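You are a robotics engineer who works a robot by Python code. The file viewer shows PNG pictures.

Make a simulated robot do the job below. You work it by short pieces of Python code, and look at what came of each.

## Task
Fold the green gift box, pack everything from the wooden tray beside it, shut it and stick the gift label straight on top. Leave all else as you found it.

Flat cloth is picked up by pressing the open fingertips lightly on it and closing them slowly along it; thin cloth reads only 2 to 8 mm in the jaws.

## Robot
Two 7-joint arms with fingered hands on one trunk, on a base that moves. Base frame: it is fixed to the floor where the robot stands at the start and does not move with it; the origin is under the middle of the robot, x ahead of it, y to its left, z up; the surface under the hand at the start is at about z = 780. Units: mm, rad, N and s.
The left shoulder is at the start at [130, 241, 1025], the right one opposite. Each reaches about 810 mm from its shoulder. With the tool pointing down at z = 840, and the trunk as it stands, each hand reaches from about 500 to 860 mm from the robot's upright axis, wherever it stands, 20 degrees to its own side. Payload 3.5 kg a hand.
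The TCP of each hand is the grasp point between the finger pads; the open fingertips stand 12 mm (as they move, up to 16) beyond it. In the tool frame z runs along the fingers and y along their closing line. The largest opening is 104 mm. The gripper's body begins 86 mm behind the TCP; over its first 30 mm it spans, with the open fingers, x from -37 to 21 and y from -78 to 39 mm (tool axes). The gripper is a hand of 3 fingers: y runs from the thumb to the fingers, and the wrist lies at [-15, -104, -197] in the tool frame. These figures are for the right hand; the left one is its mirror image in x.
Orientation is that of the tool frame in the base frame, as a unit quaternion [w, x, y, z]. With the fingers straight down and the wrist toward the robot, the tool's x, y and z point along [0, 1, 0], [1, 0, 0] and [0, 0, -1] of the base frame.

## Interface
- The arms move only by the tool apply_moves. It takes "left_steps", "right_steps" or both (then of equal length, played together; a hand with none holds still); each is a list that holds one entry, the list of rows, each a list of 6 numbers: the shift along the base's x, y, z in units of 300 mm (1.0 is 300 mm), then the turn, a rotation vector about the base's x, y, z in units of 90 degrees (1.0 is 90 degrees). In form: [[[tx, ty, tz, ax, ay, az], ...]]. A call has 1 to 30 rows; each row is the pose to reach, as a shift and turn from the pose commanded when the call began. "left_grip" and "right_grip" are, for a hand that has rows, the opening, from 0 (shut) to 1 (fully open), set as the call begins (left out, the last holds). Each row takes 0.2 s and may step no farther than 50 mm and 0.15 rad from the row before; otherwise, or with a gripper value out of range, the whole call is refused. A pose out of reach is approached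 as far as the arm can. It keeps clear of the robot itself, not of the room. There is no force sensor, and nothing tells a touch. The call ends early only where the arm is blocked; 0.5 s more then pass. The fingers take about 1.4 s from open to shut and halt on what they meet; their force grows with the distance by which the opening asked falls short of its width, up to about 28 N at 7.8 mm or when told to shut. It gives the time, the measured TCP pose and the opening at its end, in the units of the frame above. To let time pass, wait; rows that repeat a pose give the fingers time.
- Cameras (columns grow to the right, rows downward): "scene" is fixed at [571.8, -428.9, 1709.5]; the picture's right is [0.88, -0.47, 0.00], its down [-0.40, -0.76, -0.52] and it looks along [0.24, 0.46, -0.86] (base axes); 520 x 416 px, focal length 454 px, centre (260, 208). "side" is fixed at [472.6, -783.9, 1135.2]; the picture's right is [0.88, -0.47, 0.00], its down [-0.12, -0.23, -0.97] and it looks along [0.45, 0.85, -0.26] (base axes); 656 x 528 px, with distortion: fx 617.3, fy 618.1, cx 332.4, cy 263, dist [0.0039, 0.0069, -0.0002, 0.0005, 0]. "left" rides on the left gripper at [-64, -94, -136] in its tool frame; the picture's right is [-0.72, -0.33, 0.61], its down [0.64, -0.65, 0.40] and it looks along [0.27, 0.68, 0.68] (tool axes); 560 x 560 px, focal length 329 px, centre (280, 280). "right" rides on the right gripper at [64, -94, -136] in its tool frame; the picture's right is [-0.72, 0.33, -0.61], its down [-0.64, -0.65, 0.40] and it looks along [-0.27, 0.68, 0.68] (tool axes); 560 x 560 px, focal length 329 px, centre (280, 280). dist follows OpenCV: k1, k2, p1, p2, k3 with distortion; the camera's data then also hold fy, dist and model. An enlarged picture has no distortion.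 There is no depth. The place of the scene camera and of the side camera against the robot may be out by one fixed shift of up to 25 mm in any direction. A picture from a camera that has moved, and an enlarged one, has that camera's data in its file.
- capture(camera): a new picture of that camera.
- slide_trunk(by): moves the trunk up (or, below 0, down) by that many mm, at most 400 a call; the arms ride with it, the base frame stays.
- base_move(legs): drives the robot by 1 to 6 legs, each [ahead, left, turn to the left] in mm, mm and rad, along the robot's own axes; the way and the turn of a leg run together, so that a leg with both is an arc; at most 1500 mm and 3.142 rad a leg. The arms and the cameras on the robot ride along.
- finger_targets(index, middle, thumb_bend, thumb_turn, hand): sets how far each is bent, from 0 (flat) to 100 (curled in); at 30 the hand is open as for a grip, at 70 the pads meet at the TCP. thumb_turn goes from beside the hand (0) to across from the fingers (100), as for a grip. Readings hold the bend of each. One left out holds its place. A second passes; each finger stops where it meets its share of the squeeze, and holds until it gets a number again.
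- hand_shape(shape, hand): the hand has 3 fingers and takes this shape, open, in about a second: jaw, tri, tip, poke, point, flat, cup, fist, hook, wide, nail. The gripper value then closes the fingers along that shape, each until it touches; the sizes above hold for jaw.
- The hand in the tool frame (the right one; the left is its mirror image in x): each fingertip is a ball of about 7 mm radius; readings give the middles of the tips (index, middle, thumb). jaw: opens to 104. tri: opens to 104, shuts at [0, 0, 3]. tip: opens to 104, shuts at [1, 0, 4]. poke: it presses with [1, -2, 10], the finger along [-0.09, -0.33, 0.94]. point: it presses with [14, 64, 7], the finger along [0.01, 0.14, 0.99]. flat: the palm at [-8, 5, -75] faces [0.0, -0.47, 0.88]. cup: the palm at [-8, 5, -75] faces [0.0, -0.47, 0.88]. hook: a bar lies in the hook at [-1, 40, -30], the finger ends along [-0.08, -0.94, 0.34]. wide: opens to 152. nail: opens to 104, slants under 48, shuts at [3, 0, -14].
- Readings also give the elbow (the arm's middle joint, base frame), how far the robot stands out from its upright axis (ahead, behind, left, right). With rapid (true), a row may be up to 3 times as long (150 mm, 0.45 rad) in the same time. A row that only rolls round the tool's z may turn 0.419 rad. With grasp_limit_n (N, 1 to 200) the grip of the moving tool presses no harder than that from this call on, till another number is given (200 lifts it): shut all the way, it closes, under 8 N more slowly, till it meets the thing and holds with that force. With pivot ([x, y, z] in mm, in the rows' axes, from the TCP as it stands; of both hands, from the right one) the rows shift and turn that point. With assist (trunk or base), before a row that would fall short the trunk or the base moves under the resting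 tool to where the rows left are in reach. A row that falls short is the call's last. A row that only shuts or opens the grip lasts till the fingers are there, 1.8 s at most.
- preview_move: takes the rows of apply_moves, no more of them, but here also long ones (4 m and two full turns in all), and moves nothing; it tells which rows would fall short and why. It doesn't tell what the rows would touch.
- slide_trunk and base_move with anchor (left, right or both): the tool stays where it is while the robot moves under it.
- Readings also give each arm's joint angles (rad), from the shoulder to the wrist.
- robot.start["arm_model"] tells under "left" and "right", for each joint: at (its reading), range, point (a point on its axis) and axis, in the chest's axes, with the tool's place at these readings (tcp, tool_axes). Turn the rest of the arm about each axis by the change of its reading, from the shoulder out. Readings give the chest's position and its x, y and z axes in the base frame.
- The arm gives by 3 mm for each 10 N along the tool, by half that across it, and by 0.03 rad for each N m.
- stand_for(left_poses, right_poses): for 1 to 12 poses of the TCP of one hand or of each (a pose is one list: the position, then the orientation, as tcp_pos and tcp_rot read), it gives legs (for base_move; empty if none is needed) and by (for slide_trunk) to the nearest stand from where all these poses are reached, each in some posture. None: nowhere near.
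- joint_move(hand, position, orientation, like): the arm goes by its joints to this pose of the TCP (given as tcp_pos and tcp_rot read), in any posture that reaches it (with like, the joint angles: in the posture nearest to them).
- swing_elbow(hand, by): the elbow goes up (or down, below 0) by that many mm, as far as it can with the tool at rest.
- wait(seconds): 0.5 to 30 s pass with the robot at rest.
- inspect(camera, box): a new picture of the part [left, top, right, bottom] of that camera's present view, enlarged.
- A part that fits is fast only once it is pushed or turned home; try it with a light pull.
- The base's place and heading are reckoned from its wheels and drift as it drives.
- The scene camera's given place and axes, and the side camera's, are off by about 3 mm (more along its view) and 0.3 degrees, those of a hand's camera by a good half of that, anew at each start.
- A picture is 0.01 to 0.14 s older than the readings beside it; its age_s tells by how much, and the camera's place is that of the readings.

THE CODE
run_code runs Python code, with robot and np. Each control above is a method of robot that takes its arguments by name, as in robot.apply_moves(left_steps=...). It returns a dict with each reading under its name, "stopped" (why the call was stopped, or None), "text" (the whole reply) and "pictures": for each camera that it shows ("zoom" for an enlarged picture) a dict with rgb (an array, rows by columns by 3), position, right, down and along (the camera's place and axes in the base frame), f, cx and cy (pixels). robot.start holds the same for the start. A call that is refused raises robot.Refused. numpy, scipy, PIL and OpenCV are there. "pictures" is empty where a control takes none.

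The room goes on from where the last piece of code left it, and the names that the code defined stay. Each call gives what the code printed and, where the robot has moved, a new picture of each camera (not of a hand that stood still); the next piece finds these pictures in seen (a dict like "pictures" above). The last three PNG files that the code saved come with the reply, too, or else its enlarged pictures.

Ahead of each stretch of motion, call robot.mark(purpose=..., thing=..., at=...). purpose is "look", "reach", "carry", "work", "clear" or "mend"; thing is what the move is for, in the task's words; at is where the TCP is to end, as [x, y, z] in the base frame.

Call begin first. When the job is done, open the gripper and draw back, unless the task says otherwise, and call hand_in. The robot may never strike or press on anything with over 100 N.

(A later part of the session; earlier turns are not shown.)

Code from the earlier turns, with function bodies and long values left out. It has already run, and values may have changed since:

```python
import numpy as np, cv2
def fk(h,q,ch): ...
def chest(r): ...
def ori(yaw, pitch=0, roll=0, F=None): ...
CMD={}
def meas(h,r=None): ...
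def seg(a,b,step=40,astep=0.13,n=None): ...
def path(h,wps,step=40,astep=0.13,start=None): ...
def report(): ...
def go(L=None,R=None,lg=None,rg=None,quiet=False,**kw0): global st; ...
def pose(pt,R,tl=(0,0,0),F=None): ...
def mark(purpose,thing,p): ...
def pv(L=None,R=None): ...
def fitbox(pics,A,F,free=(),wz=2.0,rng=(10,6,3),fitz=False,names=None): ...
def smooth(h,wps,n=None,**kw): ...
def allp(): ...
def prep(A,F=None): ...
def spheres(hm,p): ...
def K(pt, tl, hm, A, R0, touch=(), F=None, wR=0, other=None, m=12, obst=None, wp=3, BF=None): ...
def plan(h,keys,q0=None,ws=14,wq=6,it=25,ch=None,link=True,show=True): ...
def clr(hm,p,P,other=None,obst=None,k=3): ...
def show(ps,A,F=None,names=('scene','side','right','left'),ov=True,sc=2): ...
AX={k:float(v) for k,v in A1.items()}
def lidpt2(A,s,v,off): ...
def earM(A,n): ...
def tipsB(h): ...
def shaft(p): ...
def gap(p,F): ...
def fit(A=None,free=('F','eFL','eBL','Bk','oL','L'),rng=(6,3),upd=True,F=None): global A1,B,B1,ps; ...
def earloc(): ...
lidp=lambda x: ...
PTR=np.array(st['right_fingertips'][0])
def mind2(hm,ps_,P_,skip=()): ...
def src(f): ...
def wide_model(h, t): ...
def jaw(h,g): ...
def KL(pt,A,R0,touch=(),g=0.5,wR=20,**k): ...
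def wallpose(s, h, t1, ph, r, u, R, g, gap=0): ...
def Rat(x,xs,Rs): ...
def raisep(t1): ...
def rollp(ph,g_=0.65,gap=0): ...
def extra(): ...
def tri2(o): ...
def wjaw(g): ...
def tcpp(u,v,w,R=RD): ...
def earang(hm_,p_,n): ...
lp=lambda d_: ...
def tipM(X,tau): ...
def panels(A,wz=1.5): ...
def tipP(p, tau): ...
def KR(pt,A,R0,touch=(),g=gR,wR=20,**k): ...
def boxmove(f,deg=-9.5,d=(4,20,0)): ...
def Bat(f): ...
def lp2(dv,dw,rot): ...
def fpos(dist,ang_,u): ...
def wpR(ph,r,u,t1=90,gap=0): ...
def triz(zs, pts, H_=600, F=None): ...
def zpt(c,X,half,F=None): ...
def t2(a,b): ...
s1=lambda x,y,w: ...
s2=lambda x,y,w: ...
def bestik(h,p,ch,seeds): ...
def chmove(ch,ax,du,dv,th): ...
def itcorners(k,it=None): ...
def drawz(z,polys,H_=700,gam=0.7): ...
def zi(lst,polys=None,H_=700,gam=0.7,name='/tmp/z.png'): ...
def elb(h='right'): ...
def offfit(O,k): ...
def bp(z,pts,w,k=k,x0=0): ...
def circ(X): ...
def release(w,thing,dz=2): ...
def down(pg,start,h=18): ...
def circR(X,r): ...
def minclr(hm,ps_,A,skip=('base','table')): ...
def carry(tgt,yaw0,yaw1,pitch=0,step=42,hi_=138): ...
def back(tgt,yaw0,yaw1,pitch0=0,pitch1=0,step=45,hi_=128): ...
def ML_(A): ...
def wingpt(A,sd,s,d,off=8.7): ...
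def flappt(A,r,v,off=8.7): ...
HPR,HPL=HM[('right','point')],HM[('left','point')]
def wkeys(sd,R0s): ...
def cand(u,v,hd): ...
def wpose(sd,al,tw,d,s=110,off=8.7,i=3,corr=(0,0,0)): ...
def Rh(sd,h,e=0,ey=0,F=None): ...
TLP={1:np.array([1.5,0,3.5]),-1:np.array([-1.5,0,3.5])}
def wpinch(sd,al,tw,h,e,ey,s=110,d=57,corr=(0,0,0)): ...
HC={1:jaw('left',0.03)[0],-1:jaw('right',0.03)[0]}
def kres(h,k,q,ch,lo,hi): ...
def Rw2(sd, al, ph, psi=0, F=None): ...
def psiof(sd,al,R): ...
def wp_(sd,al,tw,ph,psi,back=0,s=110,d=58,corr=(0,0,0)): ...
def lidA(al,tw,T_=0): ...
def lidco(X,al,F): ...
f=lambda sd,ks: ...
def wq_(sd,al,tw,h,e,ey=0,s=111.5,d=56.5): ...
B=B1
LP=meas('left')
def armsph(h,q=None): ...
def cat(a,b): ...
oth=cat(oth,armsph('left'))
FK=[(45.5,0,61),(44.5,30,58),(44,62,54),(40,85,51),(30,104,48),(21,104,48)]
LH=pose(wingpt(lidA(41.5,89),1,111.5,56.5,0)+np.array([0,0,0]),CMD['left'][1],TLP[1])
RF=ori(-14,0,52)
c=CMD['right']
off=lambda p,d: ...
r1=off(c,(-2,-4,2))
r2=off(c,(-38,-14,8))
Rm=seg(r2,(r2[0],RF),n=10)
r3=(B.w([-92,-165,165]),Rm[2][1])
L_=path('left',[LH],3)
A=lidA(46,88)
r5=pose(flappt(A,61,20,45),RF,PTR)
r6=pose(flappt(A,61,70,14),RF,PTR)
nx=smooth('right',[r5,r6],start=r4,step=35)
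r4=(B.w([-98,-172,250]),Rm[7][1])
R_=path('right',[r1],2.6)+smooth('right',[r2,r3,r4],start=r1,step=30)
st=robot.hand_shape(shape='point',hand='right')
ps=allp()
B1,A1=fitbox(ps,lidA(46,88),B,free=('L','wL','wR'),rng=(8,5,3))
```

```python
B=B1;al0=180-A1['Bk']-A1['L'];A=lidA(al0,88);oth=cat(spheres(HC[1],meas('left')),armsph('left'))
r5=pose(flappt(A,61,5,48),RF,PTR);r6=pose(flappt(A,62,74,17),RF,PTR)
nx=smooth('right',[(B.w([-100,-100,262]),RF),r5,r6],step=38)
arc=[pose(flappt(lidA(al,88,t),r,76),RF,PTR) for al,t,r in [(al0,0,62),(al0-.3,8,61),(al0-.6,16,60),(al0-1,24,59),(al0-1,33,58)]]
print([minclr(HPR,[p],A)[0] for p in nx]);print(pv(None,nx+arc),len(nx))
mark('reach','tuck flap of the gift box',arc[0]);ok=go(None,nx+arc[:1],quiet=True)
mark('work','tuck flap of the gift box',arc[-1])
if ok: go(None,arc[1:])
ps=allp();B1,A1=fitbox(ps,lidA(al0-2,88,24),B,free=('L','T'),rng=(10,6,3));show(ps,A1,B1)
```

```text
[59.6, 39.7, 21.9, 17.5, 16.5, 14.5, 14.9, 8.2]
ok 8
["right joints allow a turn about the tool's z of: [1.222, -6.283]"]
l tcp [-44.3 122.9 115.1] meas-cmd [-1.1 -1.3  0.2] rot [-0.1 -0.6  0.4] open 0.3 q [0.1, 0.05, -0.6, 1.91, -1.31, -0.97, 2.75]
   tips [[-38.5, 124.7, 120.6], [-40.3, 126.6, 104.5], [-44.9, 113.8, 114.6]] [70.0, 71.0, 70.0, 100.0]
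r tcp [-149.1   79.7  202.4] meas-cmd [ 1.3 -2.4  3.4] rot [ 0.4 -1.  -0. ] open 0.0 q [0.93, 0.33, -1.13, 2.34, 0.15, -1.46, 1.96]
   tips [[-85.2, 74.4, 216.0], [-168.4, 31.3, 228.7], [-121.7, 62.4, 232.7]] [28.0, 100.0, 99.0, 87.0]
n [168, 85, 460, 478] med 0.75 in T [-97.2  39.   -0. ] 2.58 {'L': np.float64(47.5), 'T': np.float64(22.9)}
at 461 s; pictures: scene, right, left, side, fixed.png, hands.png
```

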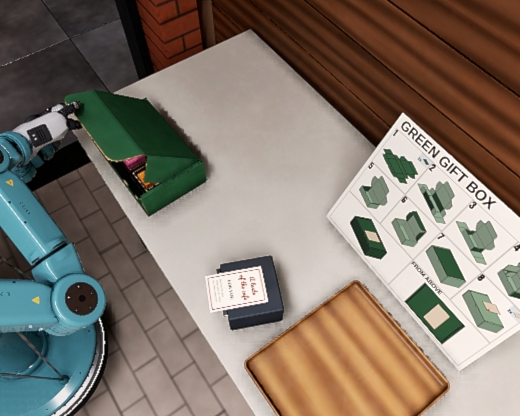

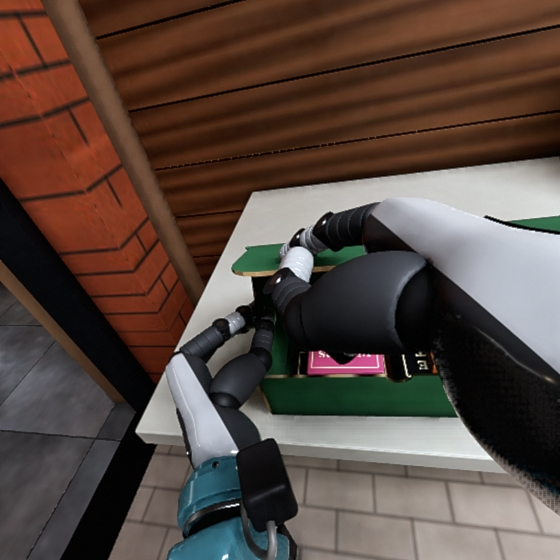

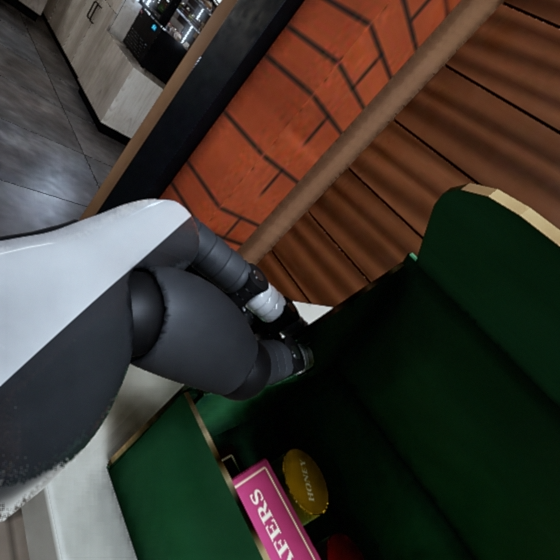

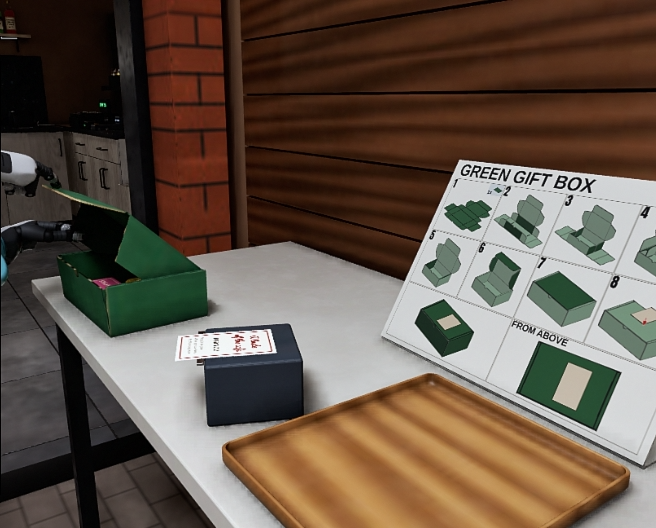

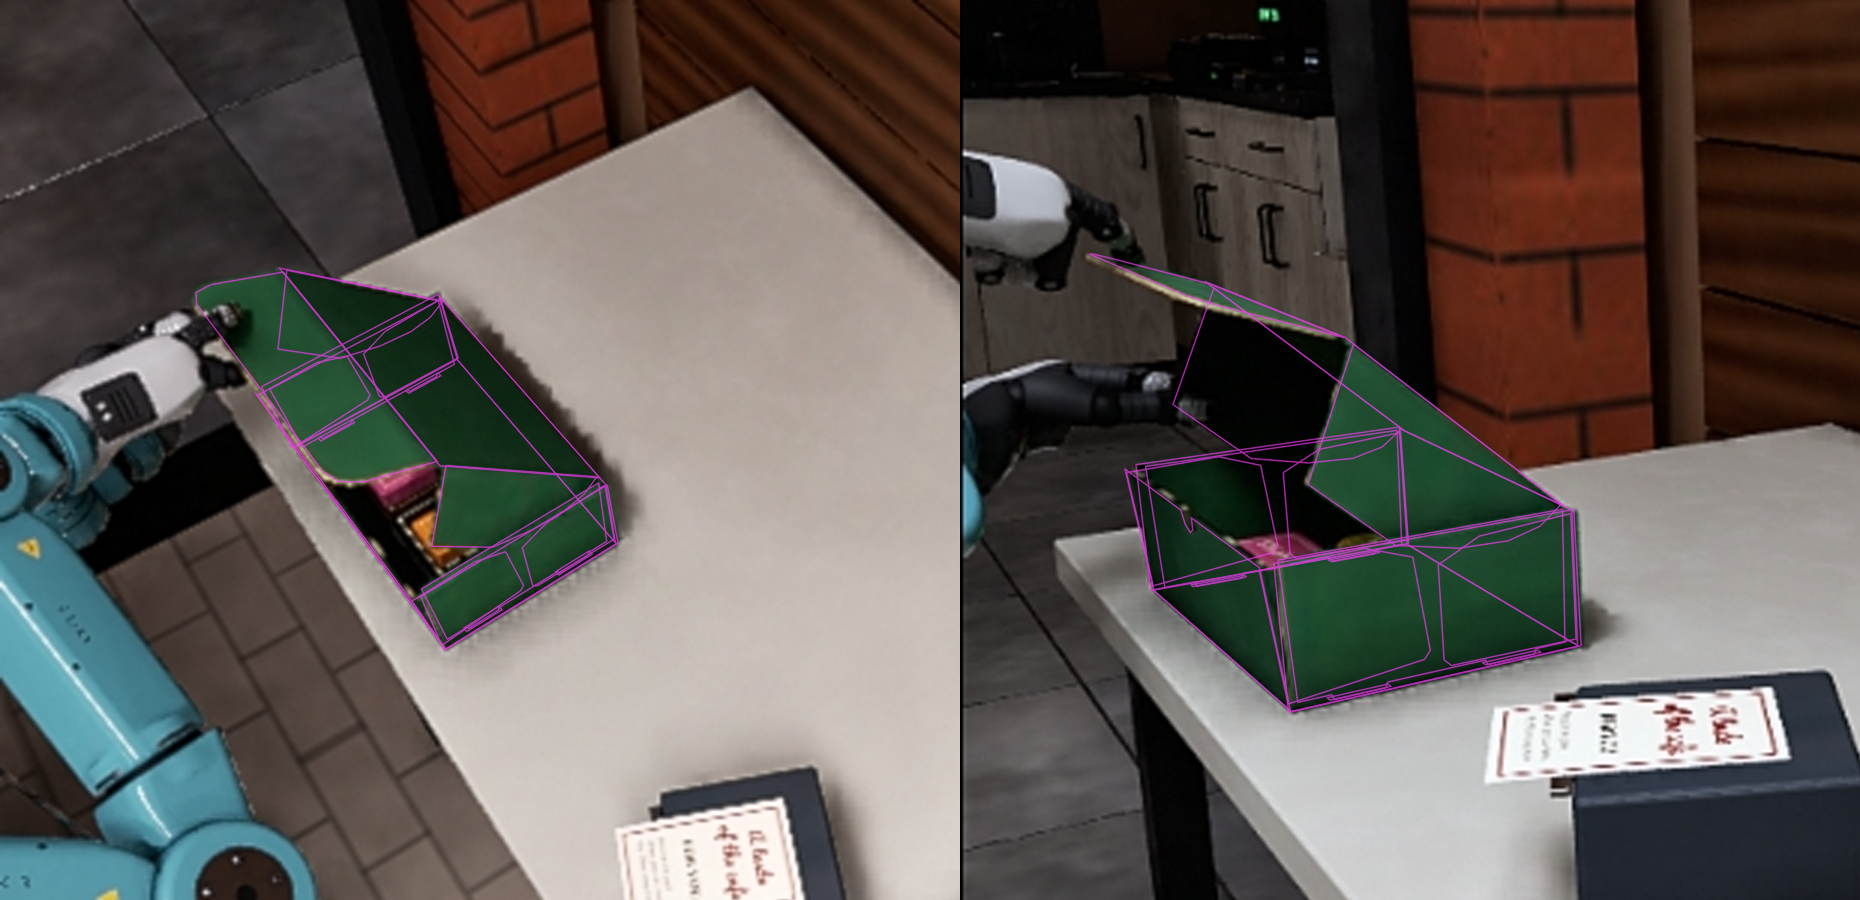

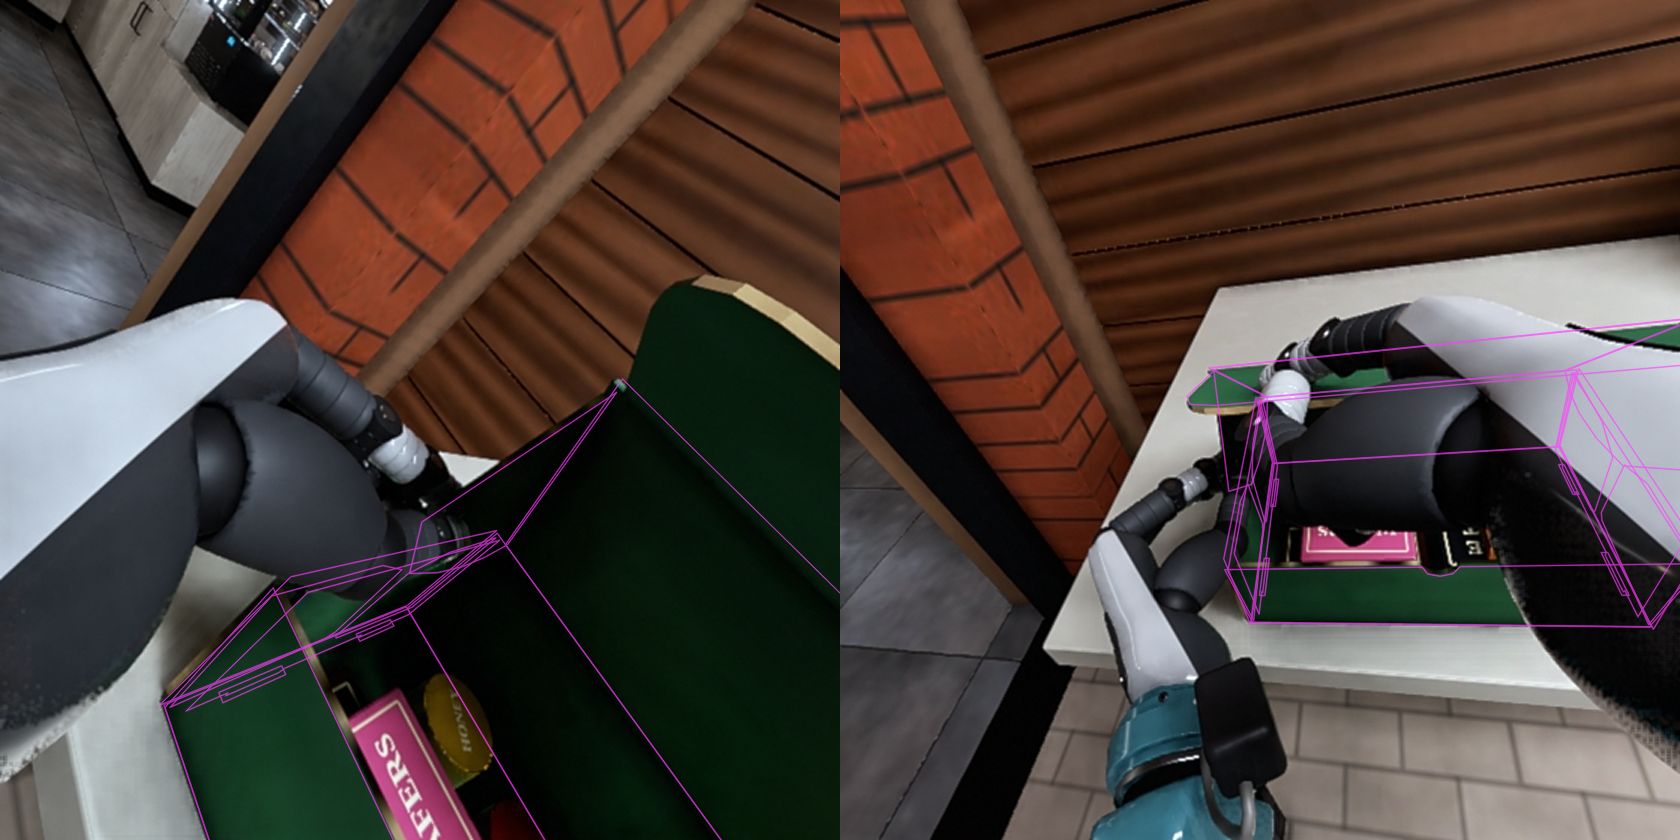

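```python
B=B1;oth=cat(spheres(HC[1],meas('left')),armsph('left'))
arc=[pose(flappt(lidA(al,88,t),r,74),RF,PTR) for al,t,r in [(43.5,42,57),(43.5,52,56),(43.5,61,55),(43.5,68,54)]]
for p,t in zip(arc,(35,45,55,62)): print(np.round(B.l(p[0])),clr(HPR,p,prep(lidA(43.5,88,t)),other=oth))
print(pv(None,arc))
mark('work','tuck flap of the gift box',arc[-1])
go(None,arc)
ps=allp();B1,A1=fitbox(ps,lidA(43.5,88,60),B,free=('L','T'),rng=(10,6,3));show(ps,A1,B1)
```

```text
[-152.   80.  189.] T/idx3:-7 other/mid2:23 L/idx3:48
[-152.   80.  180.] T/idx3:-7 other/mid2:20 L/idx3:47
[-150.   80.  171.] T/idx3:-6 other/th1:20 L/idx3:46
[-148.   80.  165.] T/idx3:-6 other/th1:16 L/idx3:45
ok
["right joints allow a turn about the tool's z of: [1.396, -6.109]"]
l tcp [-43.4 124.  116.3] meas-cmd [-0.   1.8  1.4] rot [-0.  -0.6  0.4] open 0.3 q [0.1, 0.05, -0.6, 1.9, -1.31, -0.97, 2.75]
   tips [[-37.6, 125.7, 121.8], [-38.7, 127.7, 105.3], [-44.0, 114.8, 115.8]] [70.0, 70.0, 70.0, 100.0]
r tcp [-148.6   78.1  167.2] meas-cmd [-0.4 -1.7  2.5] rot [ 0.3 -0.8 -0.1] open 96.1 q [0.86, 0.37, -1.19, 2.29, 0.06, -1.35, 1.98]
   tips [[-87.1, 72.5, 177.8], [-167.6, 29.6, 193.6], [-121.0, 60.9, 197.5]] [30.0, 100.0, 99.0, 87.0]
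n [203, 98, 459, 479] med 0.98 in T [-97.1  38.9  -0. ] 2.51 {'L': np.float64(47.8), 'T': np.float64(65.1)}
at 462 s; pictures: scene, right, side, fixed.png, hands.png
```

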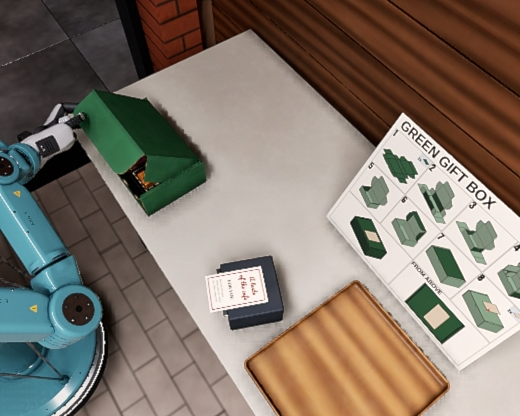

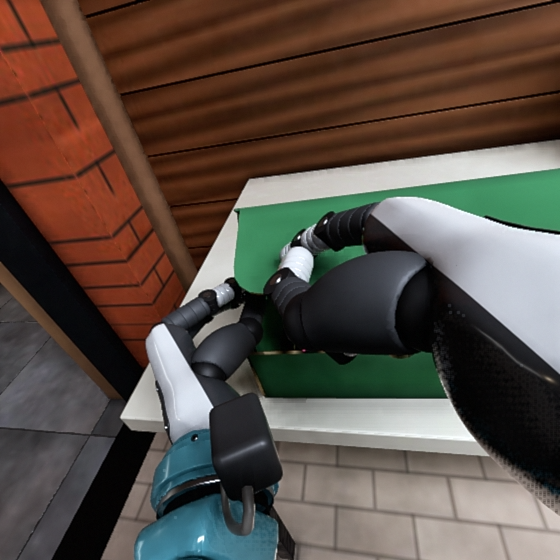

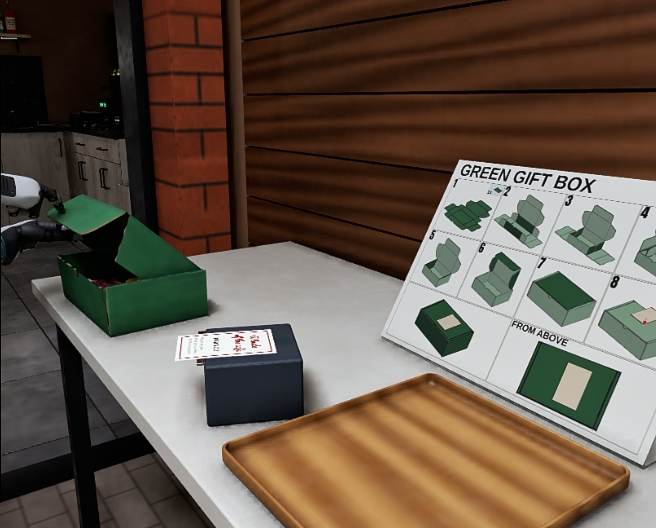

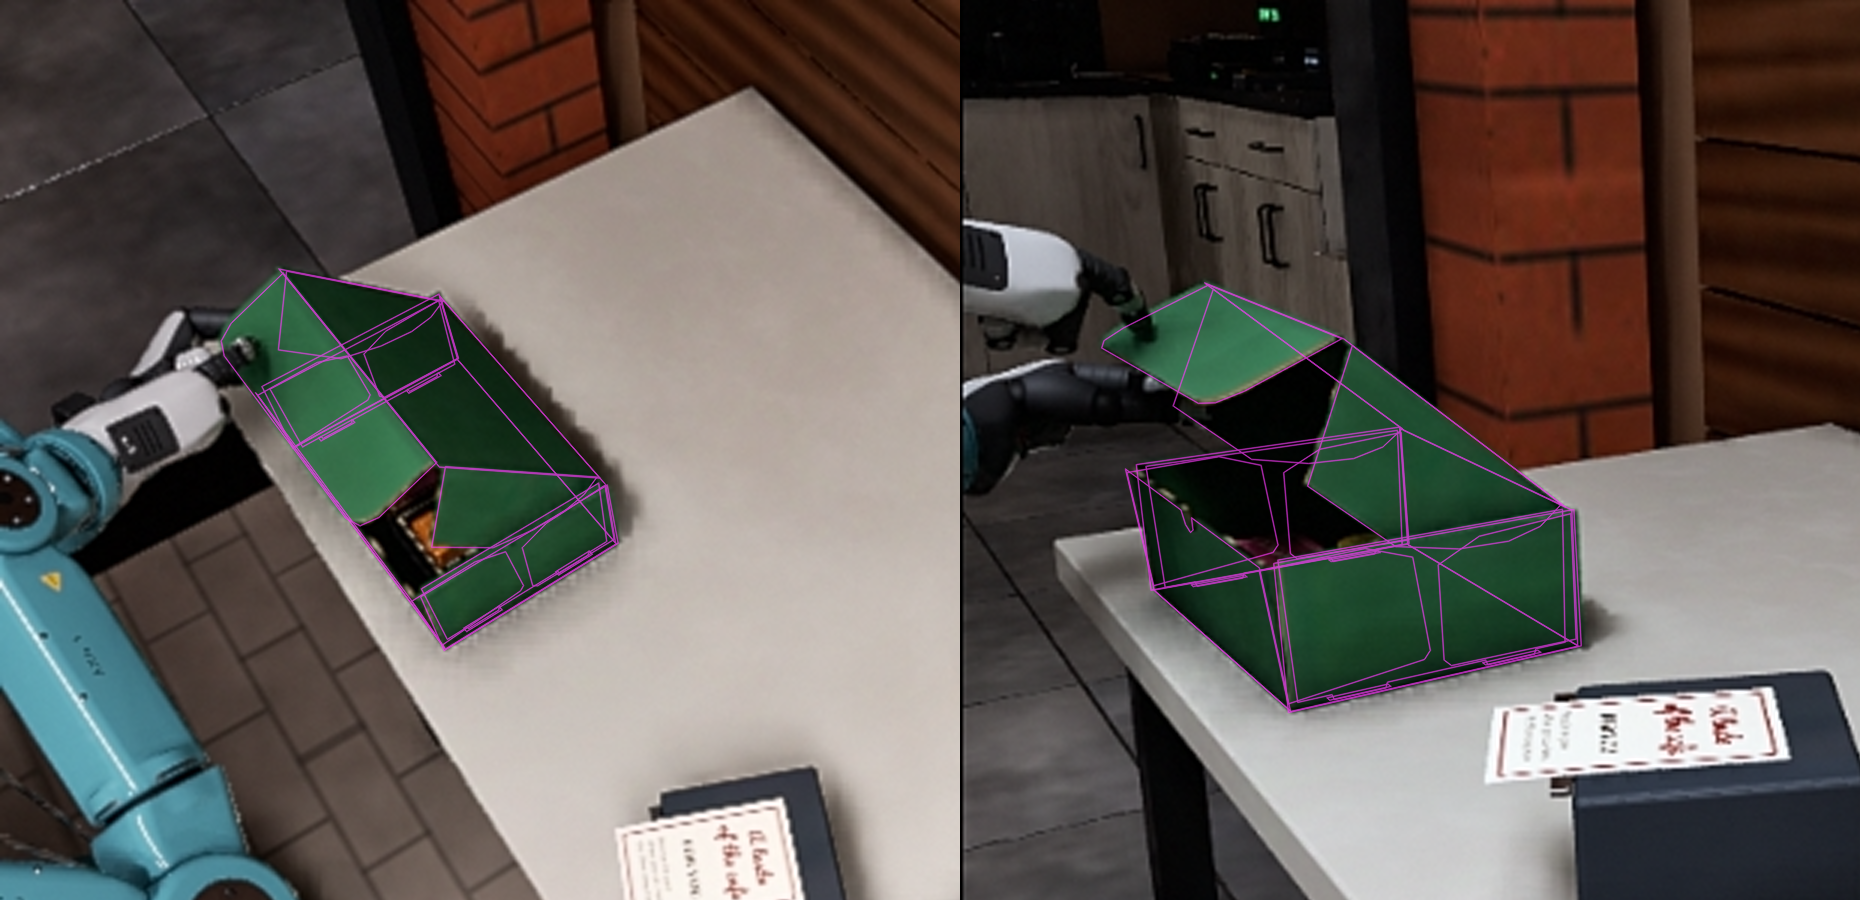

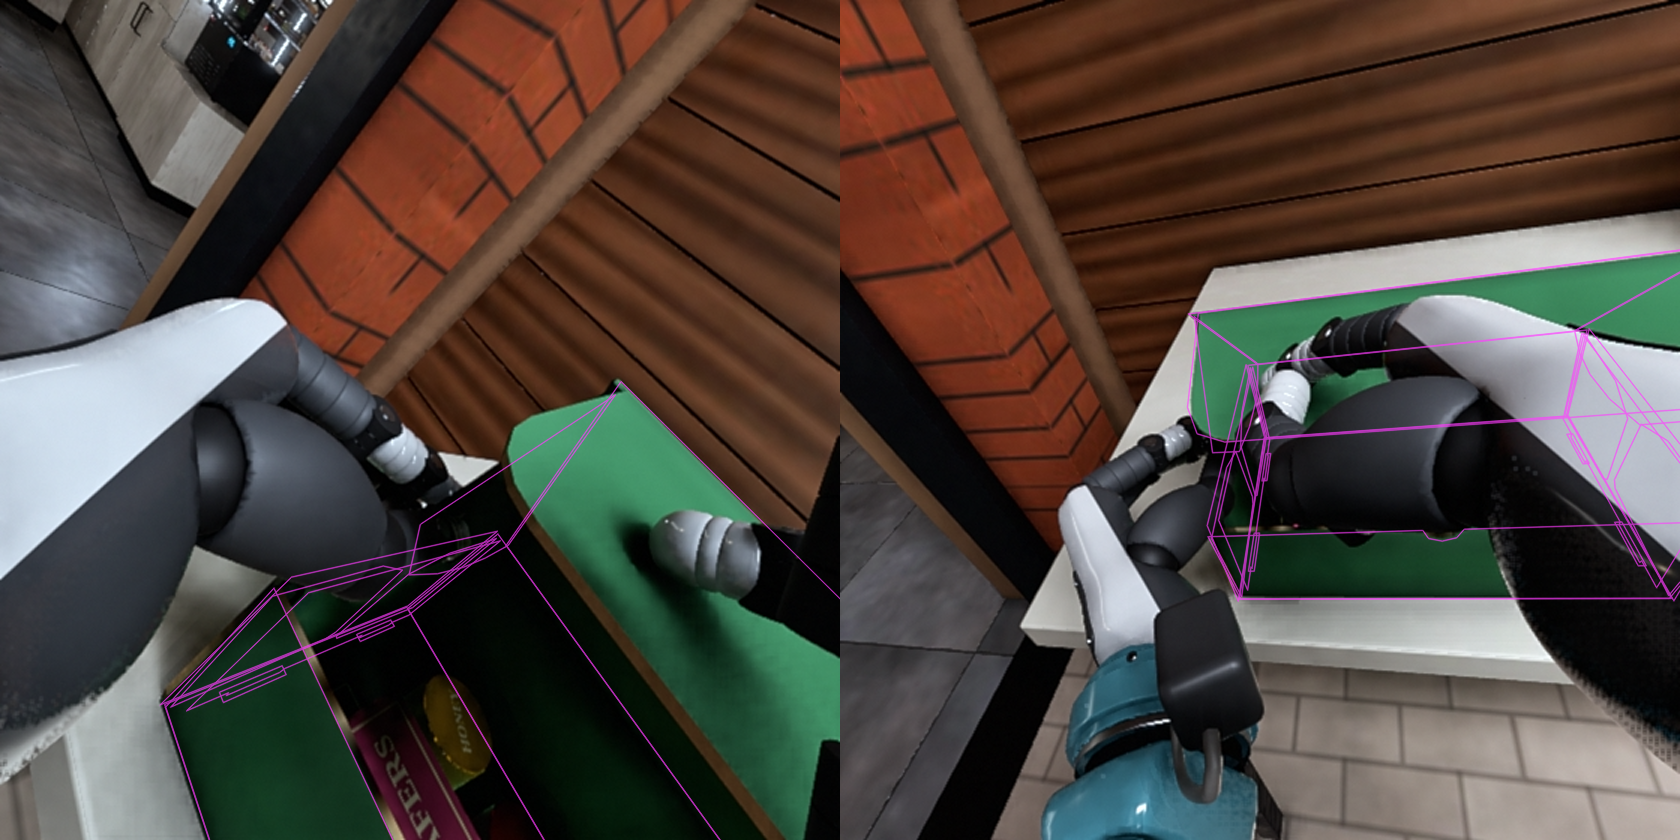

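```python
B=B1;al0=180-A1['Bk']-A1['L'];A=lidA(al0,88,64);print(al0)
othR=cat(spheres(HPR,meas('right')),armsph('right'))
def lidn(al): a=np.radians(al);return np.array([np.sin(a),0,np.cos(a)])
def lidpress(al,s,v,R,dep,hm=HC[1],tl=TLP[1]):
    # tip cluster over lid point (s,v), lowest tip sunk by dep
    A_=lidA(al,88,90);p0=lidpt2(A_,s,v,0);p=pose(p0,R,tl);X,r=spheres(hm,p);n=B.R@lidn(al)
    tip=np.array([x in('idx3','mid3','th3') for x in hm[2]]);d=((X-B.w(p0))@n-r)[tip].min()-1.5
    return (p[0]-n*(d+dep),R)
LT=ori(18,0,-42)
c=CMD['left'];l1=off(c,(-2,3,1));l2=off(c,(-35,18,4));Rm=seg(l2,(l2[0],LT),n=10)
l3=(B.w([-80,172,138]),Rm[1][1]);l4=(B.w([-35,175,195]),Rm[5][1]);l5=lidpress(al0,120,100,LT,-32);l6=lidpress(al0,120,68,LT,1)
La=path('left',[l1],2.6)+smooth('left',[l2,l3],start=l1,step=30);Lb=smooth('left',[l4,l5,l6],start=l3,step=35)
for i,p in enumerate(La+Lb): print(i,np.round(B.l(p[0])),clr(jaw('left',0.3 if i<len(La)+3 else 0)[0],p,prep(A),other=othR))
print(pv(La+Lb,None))
FK=[(38,80,53),(33,95,50),(28,106,48),(22,106,47)]
for al,t,r in FK:
    pl=lidpress(al,120,68,LT,2);pr=pose(flappt(lidA(al,88,t),r,72),RF,PTR);print(al,t,'tip',np.round(flappt(lidA(al,88,t),74,0,1.5)),'fing',np.round(flappt(lidA(al,88,t),r,72)),clr(HC[1],pl,prep(lidA(al,88,t)),other=spheres(HPR,pr)),'|',clr(HPR,pr,prep(lidA(al,88,t))))
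```

```text
42.88492241903918
0 [-45. 124. 115.] wL/th2:-2 oL/mid3:18 other/cam:18
1 [-46. 125. 116.] wL/th2:-3 oL/mid3:19 other/cam:19
2 [-61. 132. 117.] wL/th3:2 oL/mid3:25 iL/th2:26
3 [-78. 147. 123.] wL/th3:14 oL/th3:31 iL/th3:32
4 [-80. 164. 133.] wL/th3:27 T/th3:38 oL/th3:42
5 [-80. 172. 138.] wL/th3:35 T/th3:40 oL/th3:48
6 [-73. 172. 147.] wL/th3:34 T/th3:36 oL/th3:56
7 [-61. 173. 162.] T/th3:32 wL/th3:34 L/th3:51
8 [-50. 174. 176.] T/th3:32 wL/th3:34 L/th3:40
9 [-38. 173. 190.] L/th3:40 wL/th3:41 T/th3:44
10 [-23. 161. 196.] L/th3:27 wL/th3:29 T/th3:32
11 [ -8. 142. 198.] L/th3:16 wL/th3:17 T/th3:22
12 [  8. 123. 199.] L/th3:20 wL/th3:20 T/th3:27
13 [ 20. 103. 198.] L/th3:27 wL/mid3:31 T/th2:36
14 [ 10.  79. 184.] L/th3:10 T/th2:21 wL/th1:28
15 [  3.  69. 177.] L/th3:0 T/th2:11 wL/th1:25
ok
38 80 tip [-98.   0. 131.] fing [-88.  72. 150.] L/th3:-2 T/th2:12 wL/th1:26 | T/idx3:-0 L/idx2:42 wL/idx3:51
33 95 tip [-87.   0. 103.] fing [-82.  72. 128.] L/th3:-2 T/th2:13 wL/mid2:26 | T/idx3:-0 L/idx2:36 F/idx3:39
28 106 tip [-74.   0.  84.] fing [-76.  72. 111.] L/th3:-2 T/th2:15 wL/mid2:24 | T/idx3:-0 F/idx3:24 L/idx1:28
22 106 tip [-74.   0.  67.] fing [-78.  72.  95.] L/mid3:-2 T/th2:18 wL/mid2:23 | T/idx3:-0 F/idx3:10 L/idx1:24
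at 462 s; pictures: scene, side
```

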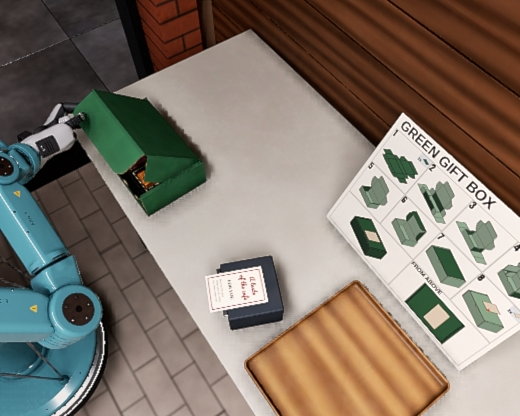

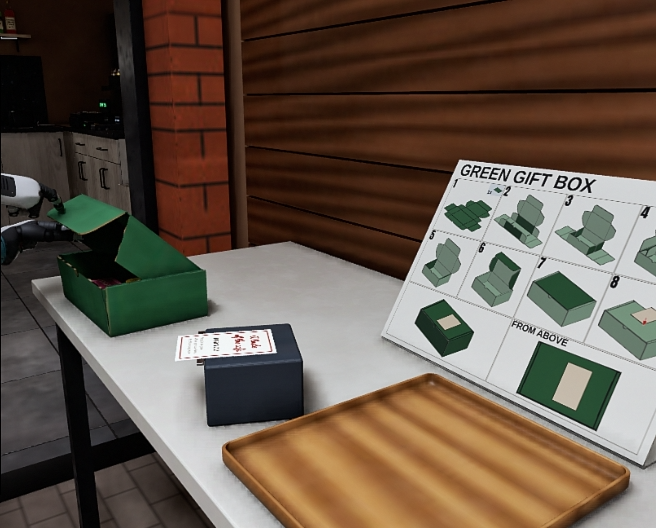

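```python
l1=off(c,(-3,1,1));l2=off(c,(-36,13,4));l4=(B.w([-30,175,200]),Rm[5][1])
La=path('left',[l1],1.8)+smooth('left',[l2,l3,l4],start=l1,step=30)
for i,p in enumerate(La[:5]): print(i,np.round(B.l(p[0])),clr(jaw('left',0.34)[0],p,prep(A),other=othR))
print(pv(La,None))
mark('reach','lid of the gift box',l6)
go(La,None,lg=0.34)
ps=allp();B1,A1=fitbox(ps,lidA(al0,88,63),B,free=('L','T','F','Bk'),rng=(8,5,3));show(ps,A1,B1)
```

```text
0 [-45. 123. 115.] wL/th2:1 other/cam:18 oL/mid3:18
1 [-47. 123. 116.] wL/th2:1 other/cam:19 oL/mid3:19
2 [-61. 129. 117.] wL/th3:7 oL/mid3:24 eFL/mid3:27
3 [-79. 143. 123.] wL/th3:15 T/th2:31 iL/th3:32
4 [-80. 162. 133.] wL/th3:25 T/th3:36 oL/th3:40
ok
["left joints allow a turn about the tool's z of: [5.934, -1.571]"]
l tcp [-30.4 175.1 199.7] meas-cmd [-0.4  0.1 -0.3] rot [-0.3 -0.1  0. ] open 35.2 q [0.47, 0.7, -0.47, 2.33, 0.09, -1.17, 1.91]
   tips [[-7.1, 185.1, 204.4], [-12.3, 192.4, 189.7], [-48.6, 157.0, 196.1]] [56.0, 57.0, 56.0, 100.0]
r tcp [-148.    77.7  163.9] meas-cmd [ 0.3 -2.  -0.8] rot [ 0.2 -0.5 -0. ] open 96.1 q [0.86, 0.37, -1.19, 2.29, 0.07, -1.36, 1.99]
   tips [[-85.3, 71.9, 175.6], [-166.7, 29.2, 190.6], [-120.2, 60.6, 194.0]] [29.0, 100.0, 99.0, 87.0]
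n [202, 155, 366, 501] med 0.76 in T [-94.4  38.8  -0. ] 1.9 {'L': np.float64(51.4), 'T': np.float64(53.5), 'F': np.float64(84.3), 'Bk': np.float64(89.9)}
at 464 s; pictures: scene, left, side, fixed.png, hands.png
```

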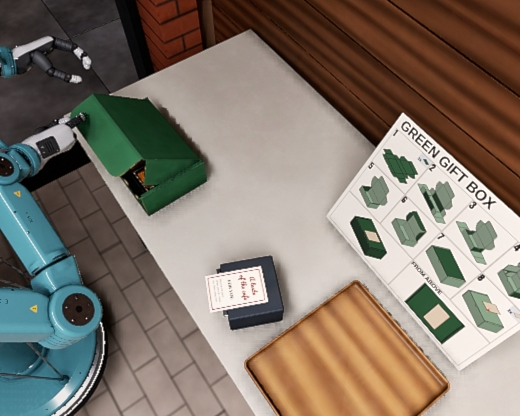

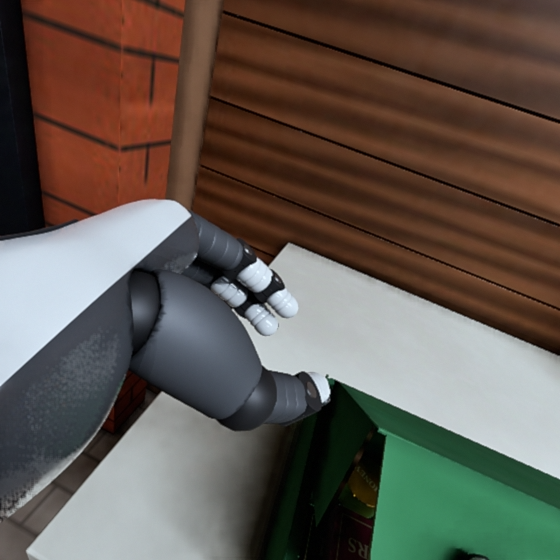

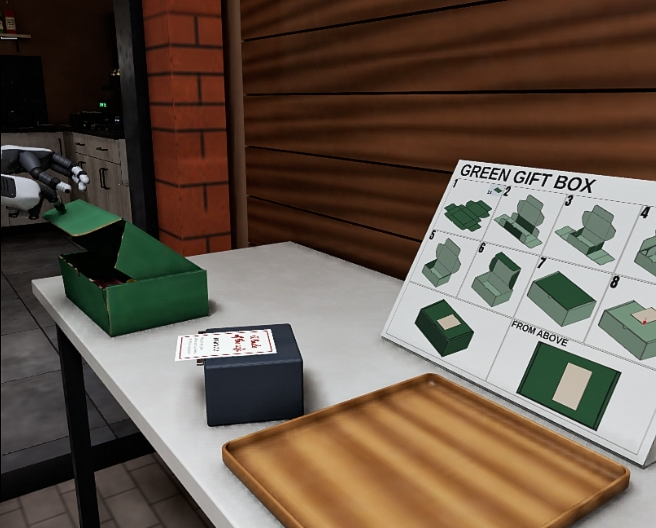

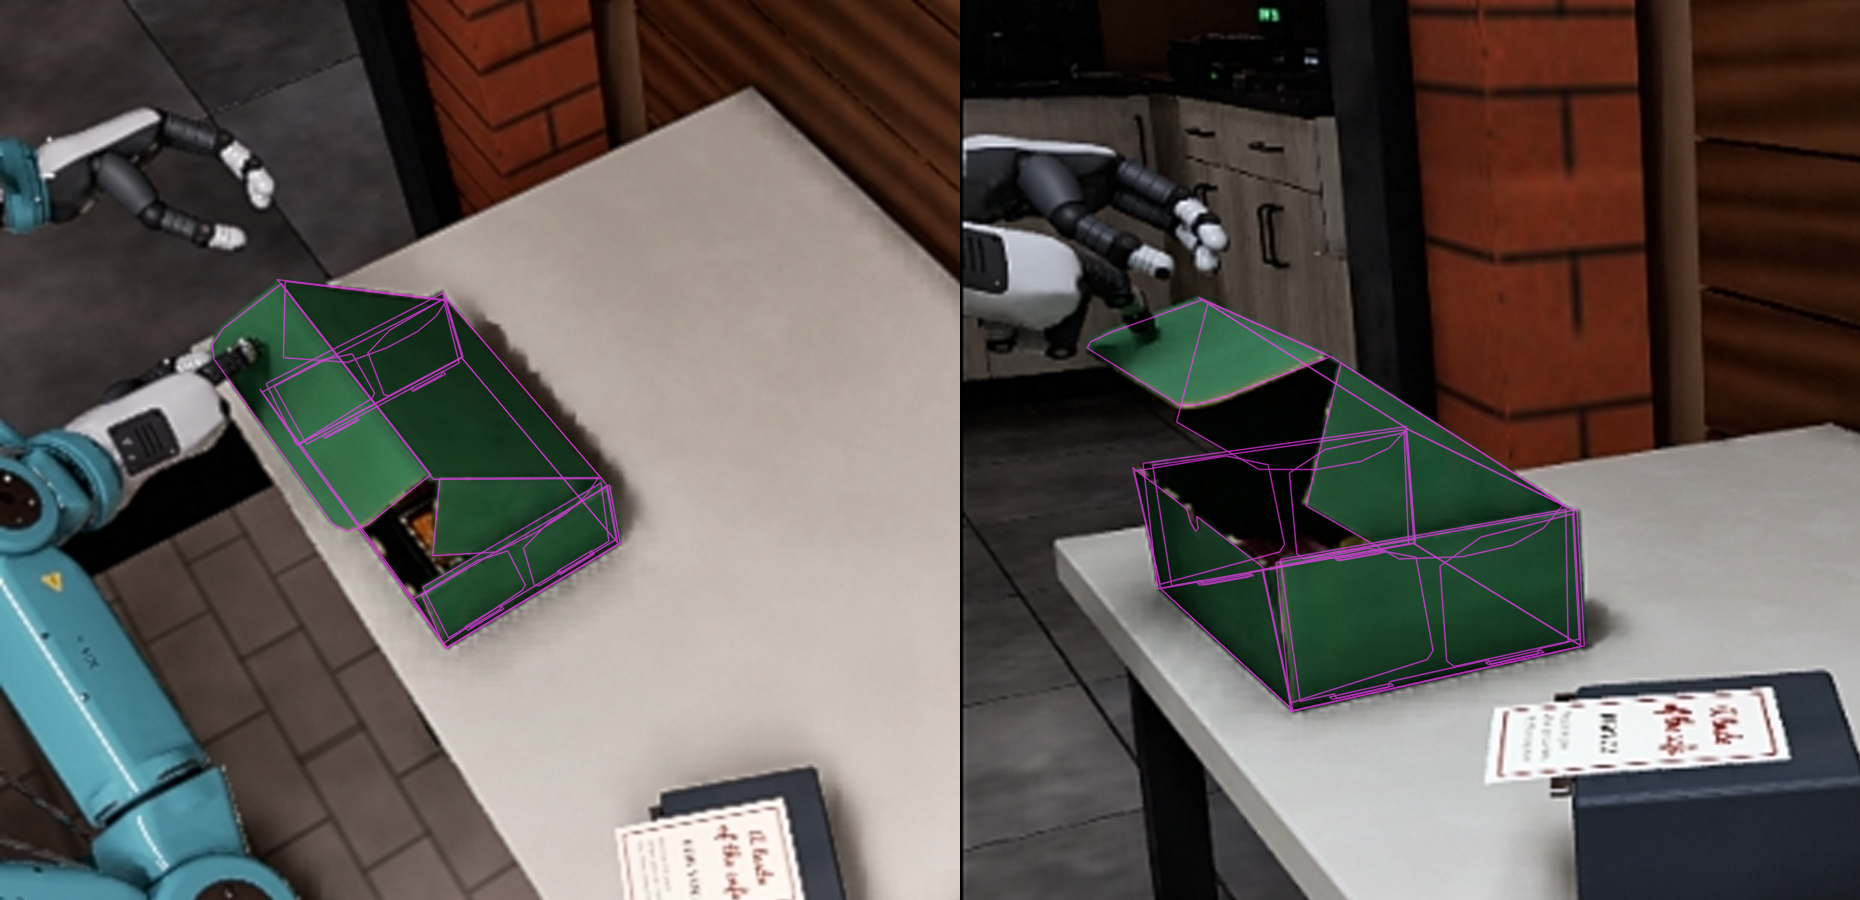

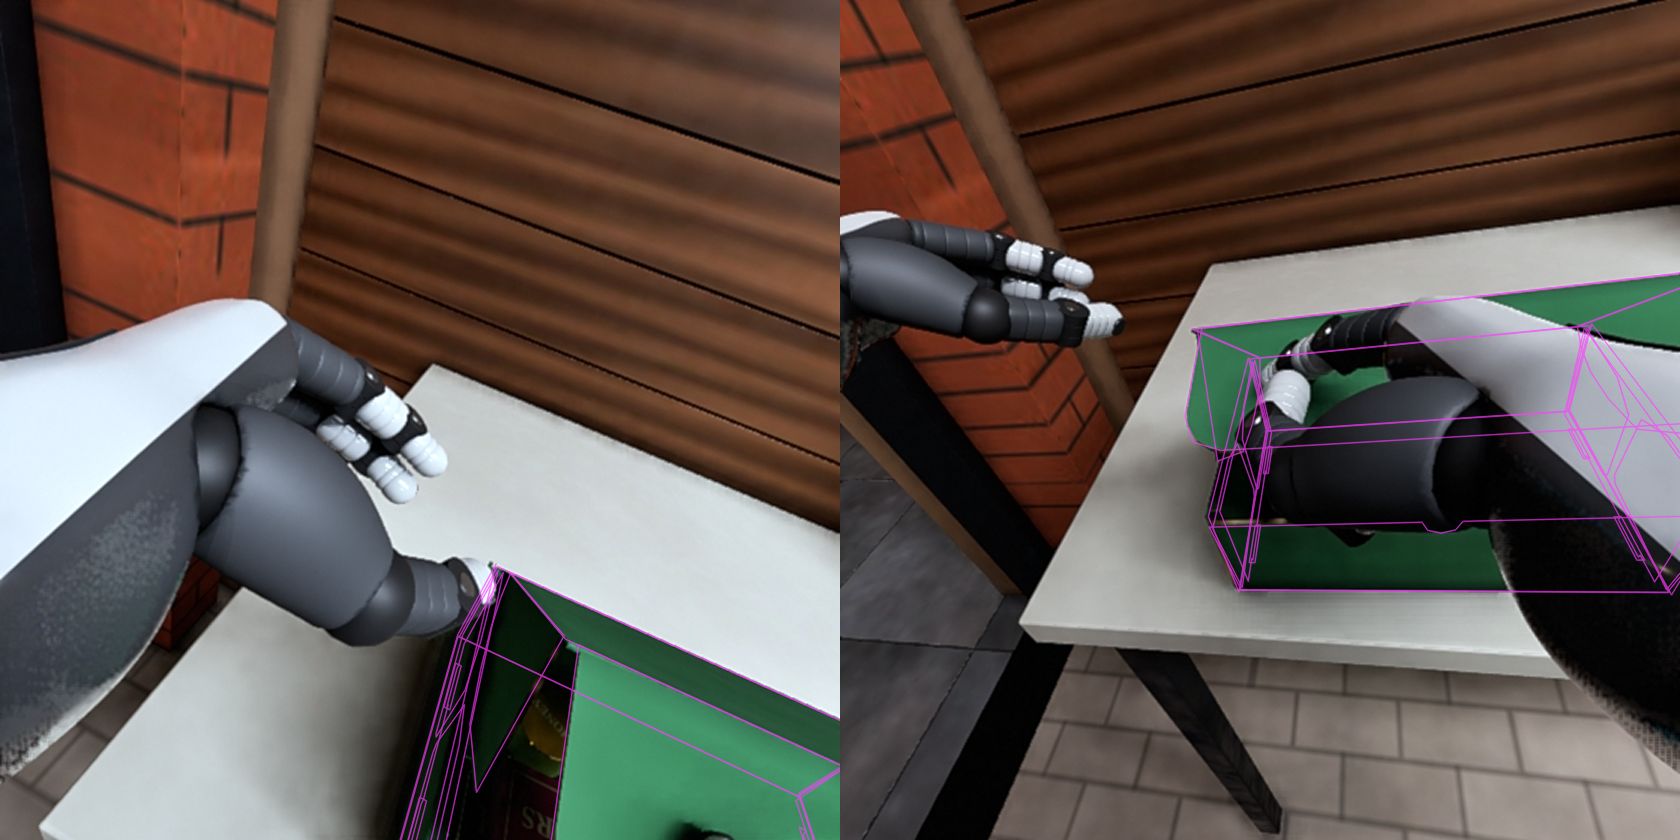

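```python
B=B1;p,R=meas('right');tipR=B.l(p+R@np.array(st['right_fingertips'][0]));print(tipR)
p,R=meas('left');tipL=B.l(p+R@np.array(st['left_fingertips'][0]))
zs=zi([zpt('side',tipR,22),zpt('scene',tipR,18),zpt('right',tipL+[-18,-5,-6],45)],polys=[],H_=650,gam=0.55)
print(st['right_fingertips'])
```

```text
[-88.80602857  71.15375352 175.56949546]
[[14.0, 62.5, -0.2], [-10.3, -7.2, -57.0], [17.3, 31.1, -26.5]]
at 464 s; pictures: none, as the robot has not moved
```

View /tmp/z.png

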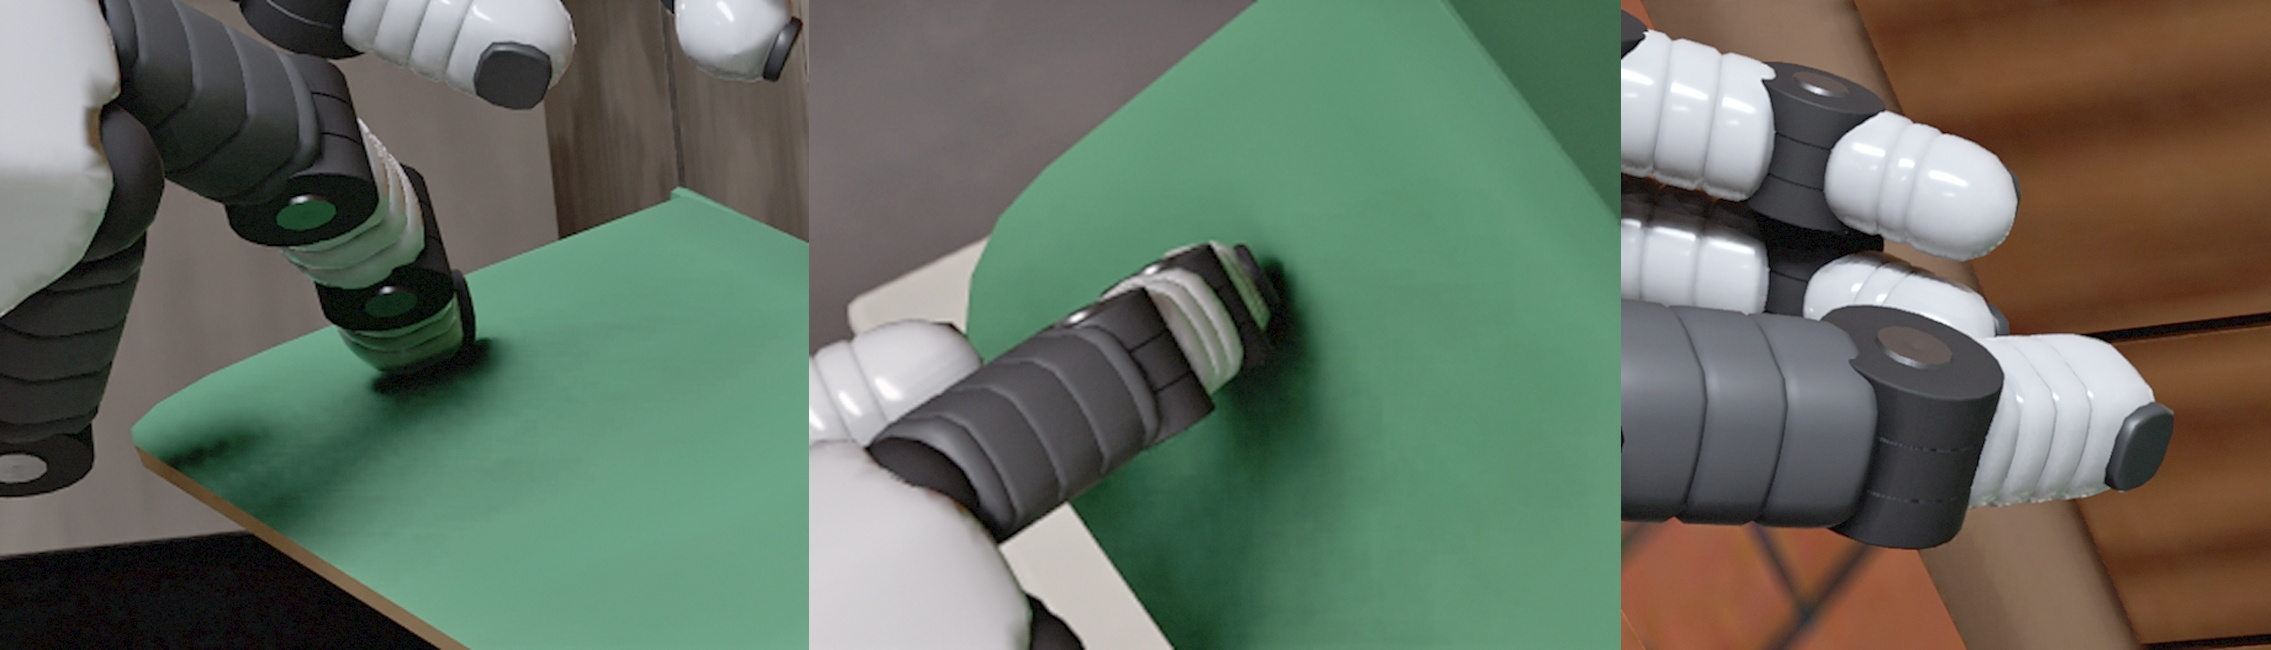

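```python
A=dict(A1);al0=180-A1['Bk']-A1['L']
def lidA(al,tw=88,T_=0): return {**AX,'F':84.3,'Bk':89.9,'L':90.1-al,'wL':tw,'wR':tw,'T':T_}
_kres1=kres
def kres(h,k,q,ch,lo,hi):
    r,R=_kres1(h,k,q,ch,lo,hi)
    return (np.r_[r,max(0,R[:,1]@k['pad'][0]-k['pad'][1])*150] if 'pad' in k else r),R
def fn(al,t): a=np.radians(t-al);return B.R@np.array([np.sin(a),0,-np.cos(a)])
FK=[(38.7,54,49),(38,70,49),(37,87,49),(35,102,48),(28,106,47),(22,106,47)]
keys=[]
for i,(al,t,r) in enumerate(FK):
    k=K(flappt(lidA(al,88,t),r,71),PTR,HPR,lidA(al,88,t),ori(-14,30+i*7,42),touch=('T',),wR=4);k['pad']=(fn(al,t),[-.3,-.25,-.15,0,.25,.35][i]);keys.append(k)
out=plan('right',keys);print([round(float(o[1][:,1]@k['pad'][0]),2) for o,k in zip(out,keys)])
for R0 in (ori(10,-25,-50),ori(30,-10,-60)):
    k=K((92.5,71,62),(0,-8,3),HC[1],lidA(al0,88,54),R0,touch=('Bk',),wR=6,other=cat(spheres(HPR,meas('right')),armsph('right')));o2=plan('left',[k])
```

```text
0 [-92.  71. 176.] ypr [-19, 38, 50] e0 [ 0.8  0.3 -1.5  2.1 -0.9 -1.3  2. ] T/idx3:-0 L/idx3:40 wL/idx3:60
1 [-89.  71. 160.] ypr [-21, 47, 49] e0 [ 0.7  0.3 -1.6  1.9 -1.1 -1.3  2.1] T/idx3:-0 L/idx3:40 wL/idx3:55
2 [-83.  71. 145.] ypr [-23, 57, 50] e0 [ 0.7  0.3 -1.6  1.7 -1.3 -1.3  2.2] T/idx3:-0 F/mid1:33 L/idx3:41
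3 [-75.  71. 132.] ypr [-25, 65, 50] e0 [ 0.7  0.2 -1.6  1.5 -1.5 -1.3  2.3] T/idx3:-0 F/mid1:13 L/idx3:40
4 [-77.  71. 112.] ypr [-22, 64, 48] e0 [ 0.7  0.2 -1.6  1.4 -1.5 -1.2  2.4] T/idx3:-0 F/mid1:13 L/idx3:39
5 [-79.  71.  95.] ypr [-20, 64, 46] e0 [ 0.7  0.2 -1.6  1.4 -1.5 -1.2  2.4] T/idx3:-0 F/idx3:8 table/mid2:31
[-0.4, -0.29, -0.15, 0.0, 0.21, 0.32]
0 [92. 71. 62.] ypr [20, -29, -30] e1 [ 1.3  0.1 -0.7  0.7  0.9 -1.2  1. ] Bk/th3:0 L/th2:3 wL/th1:22
0 [92. 71. 62.] ypr [25, -28, -27] e1 [ 1.3  0.1 -0.8  0.7  0.8 -1.2  1.1] Bk/th3:0 L/th2:3 wL/th1:23
at 464 s; pictures: none, as the robot has not moved
```

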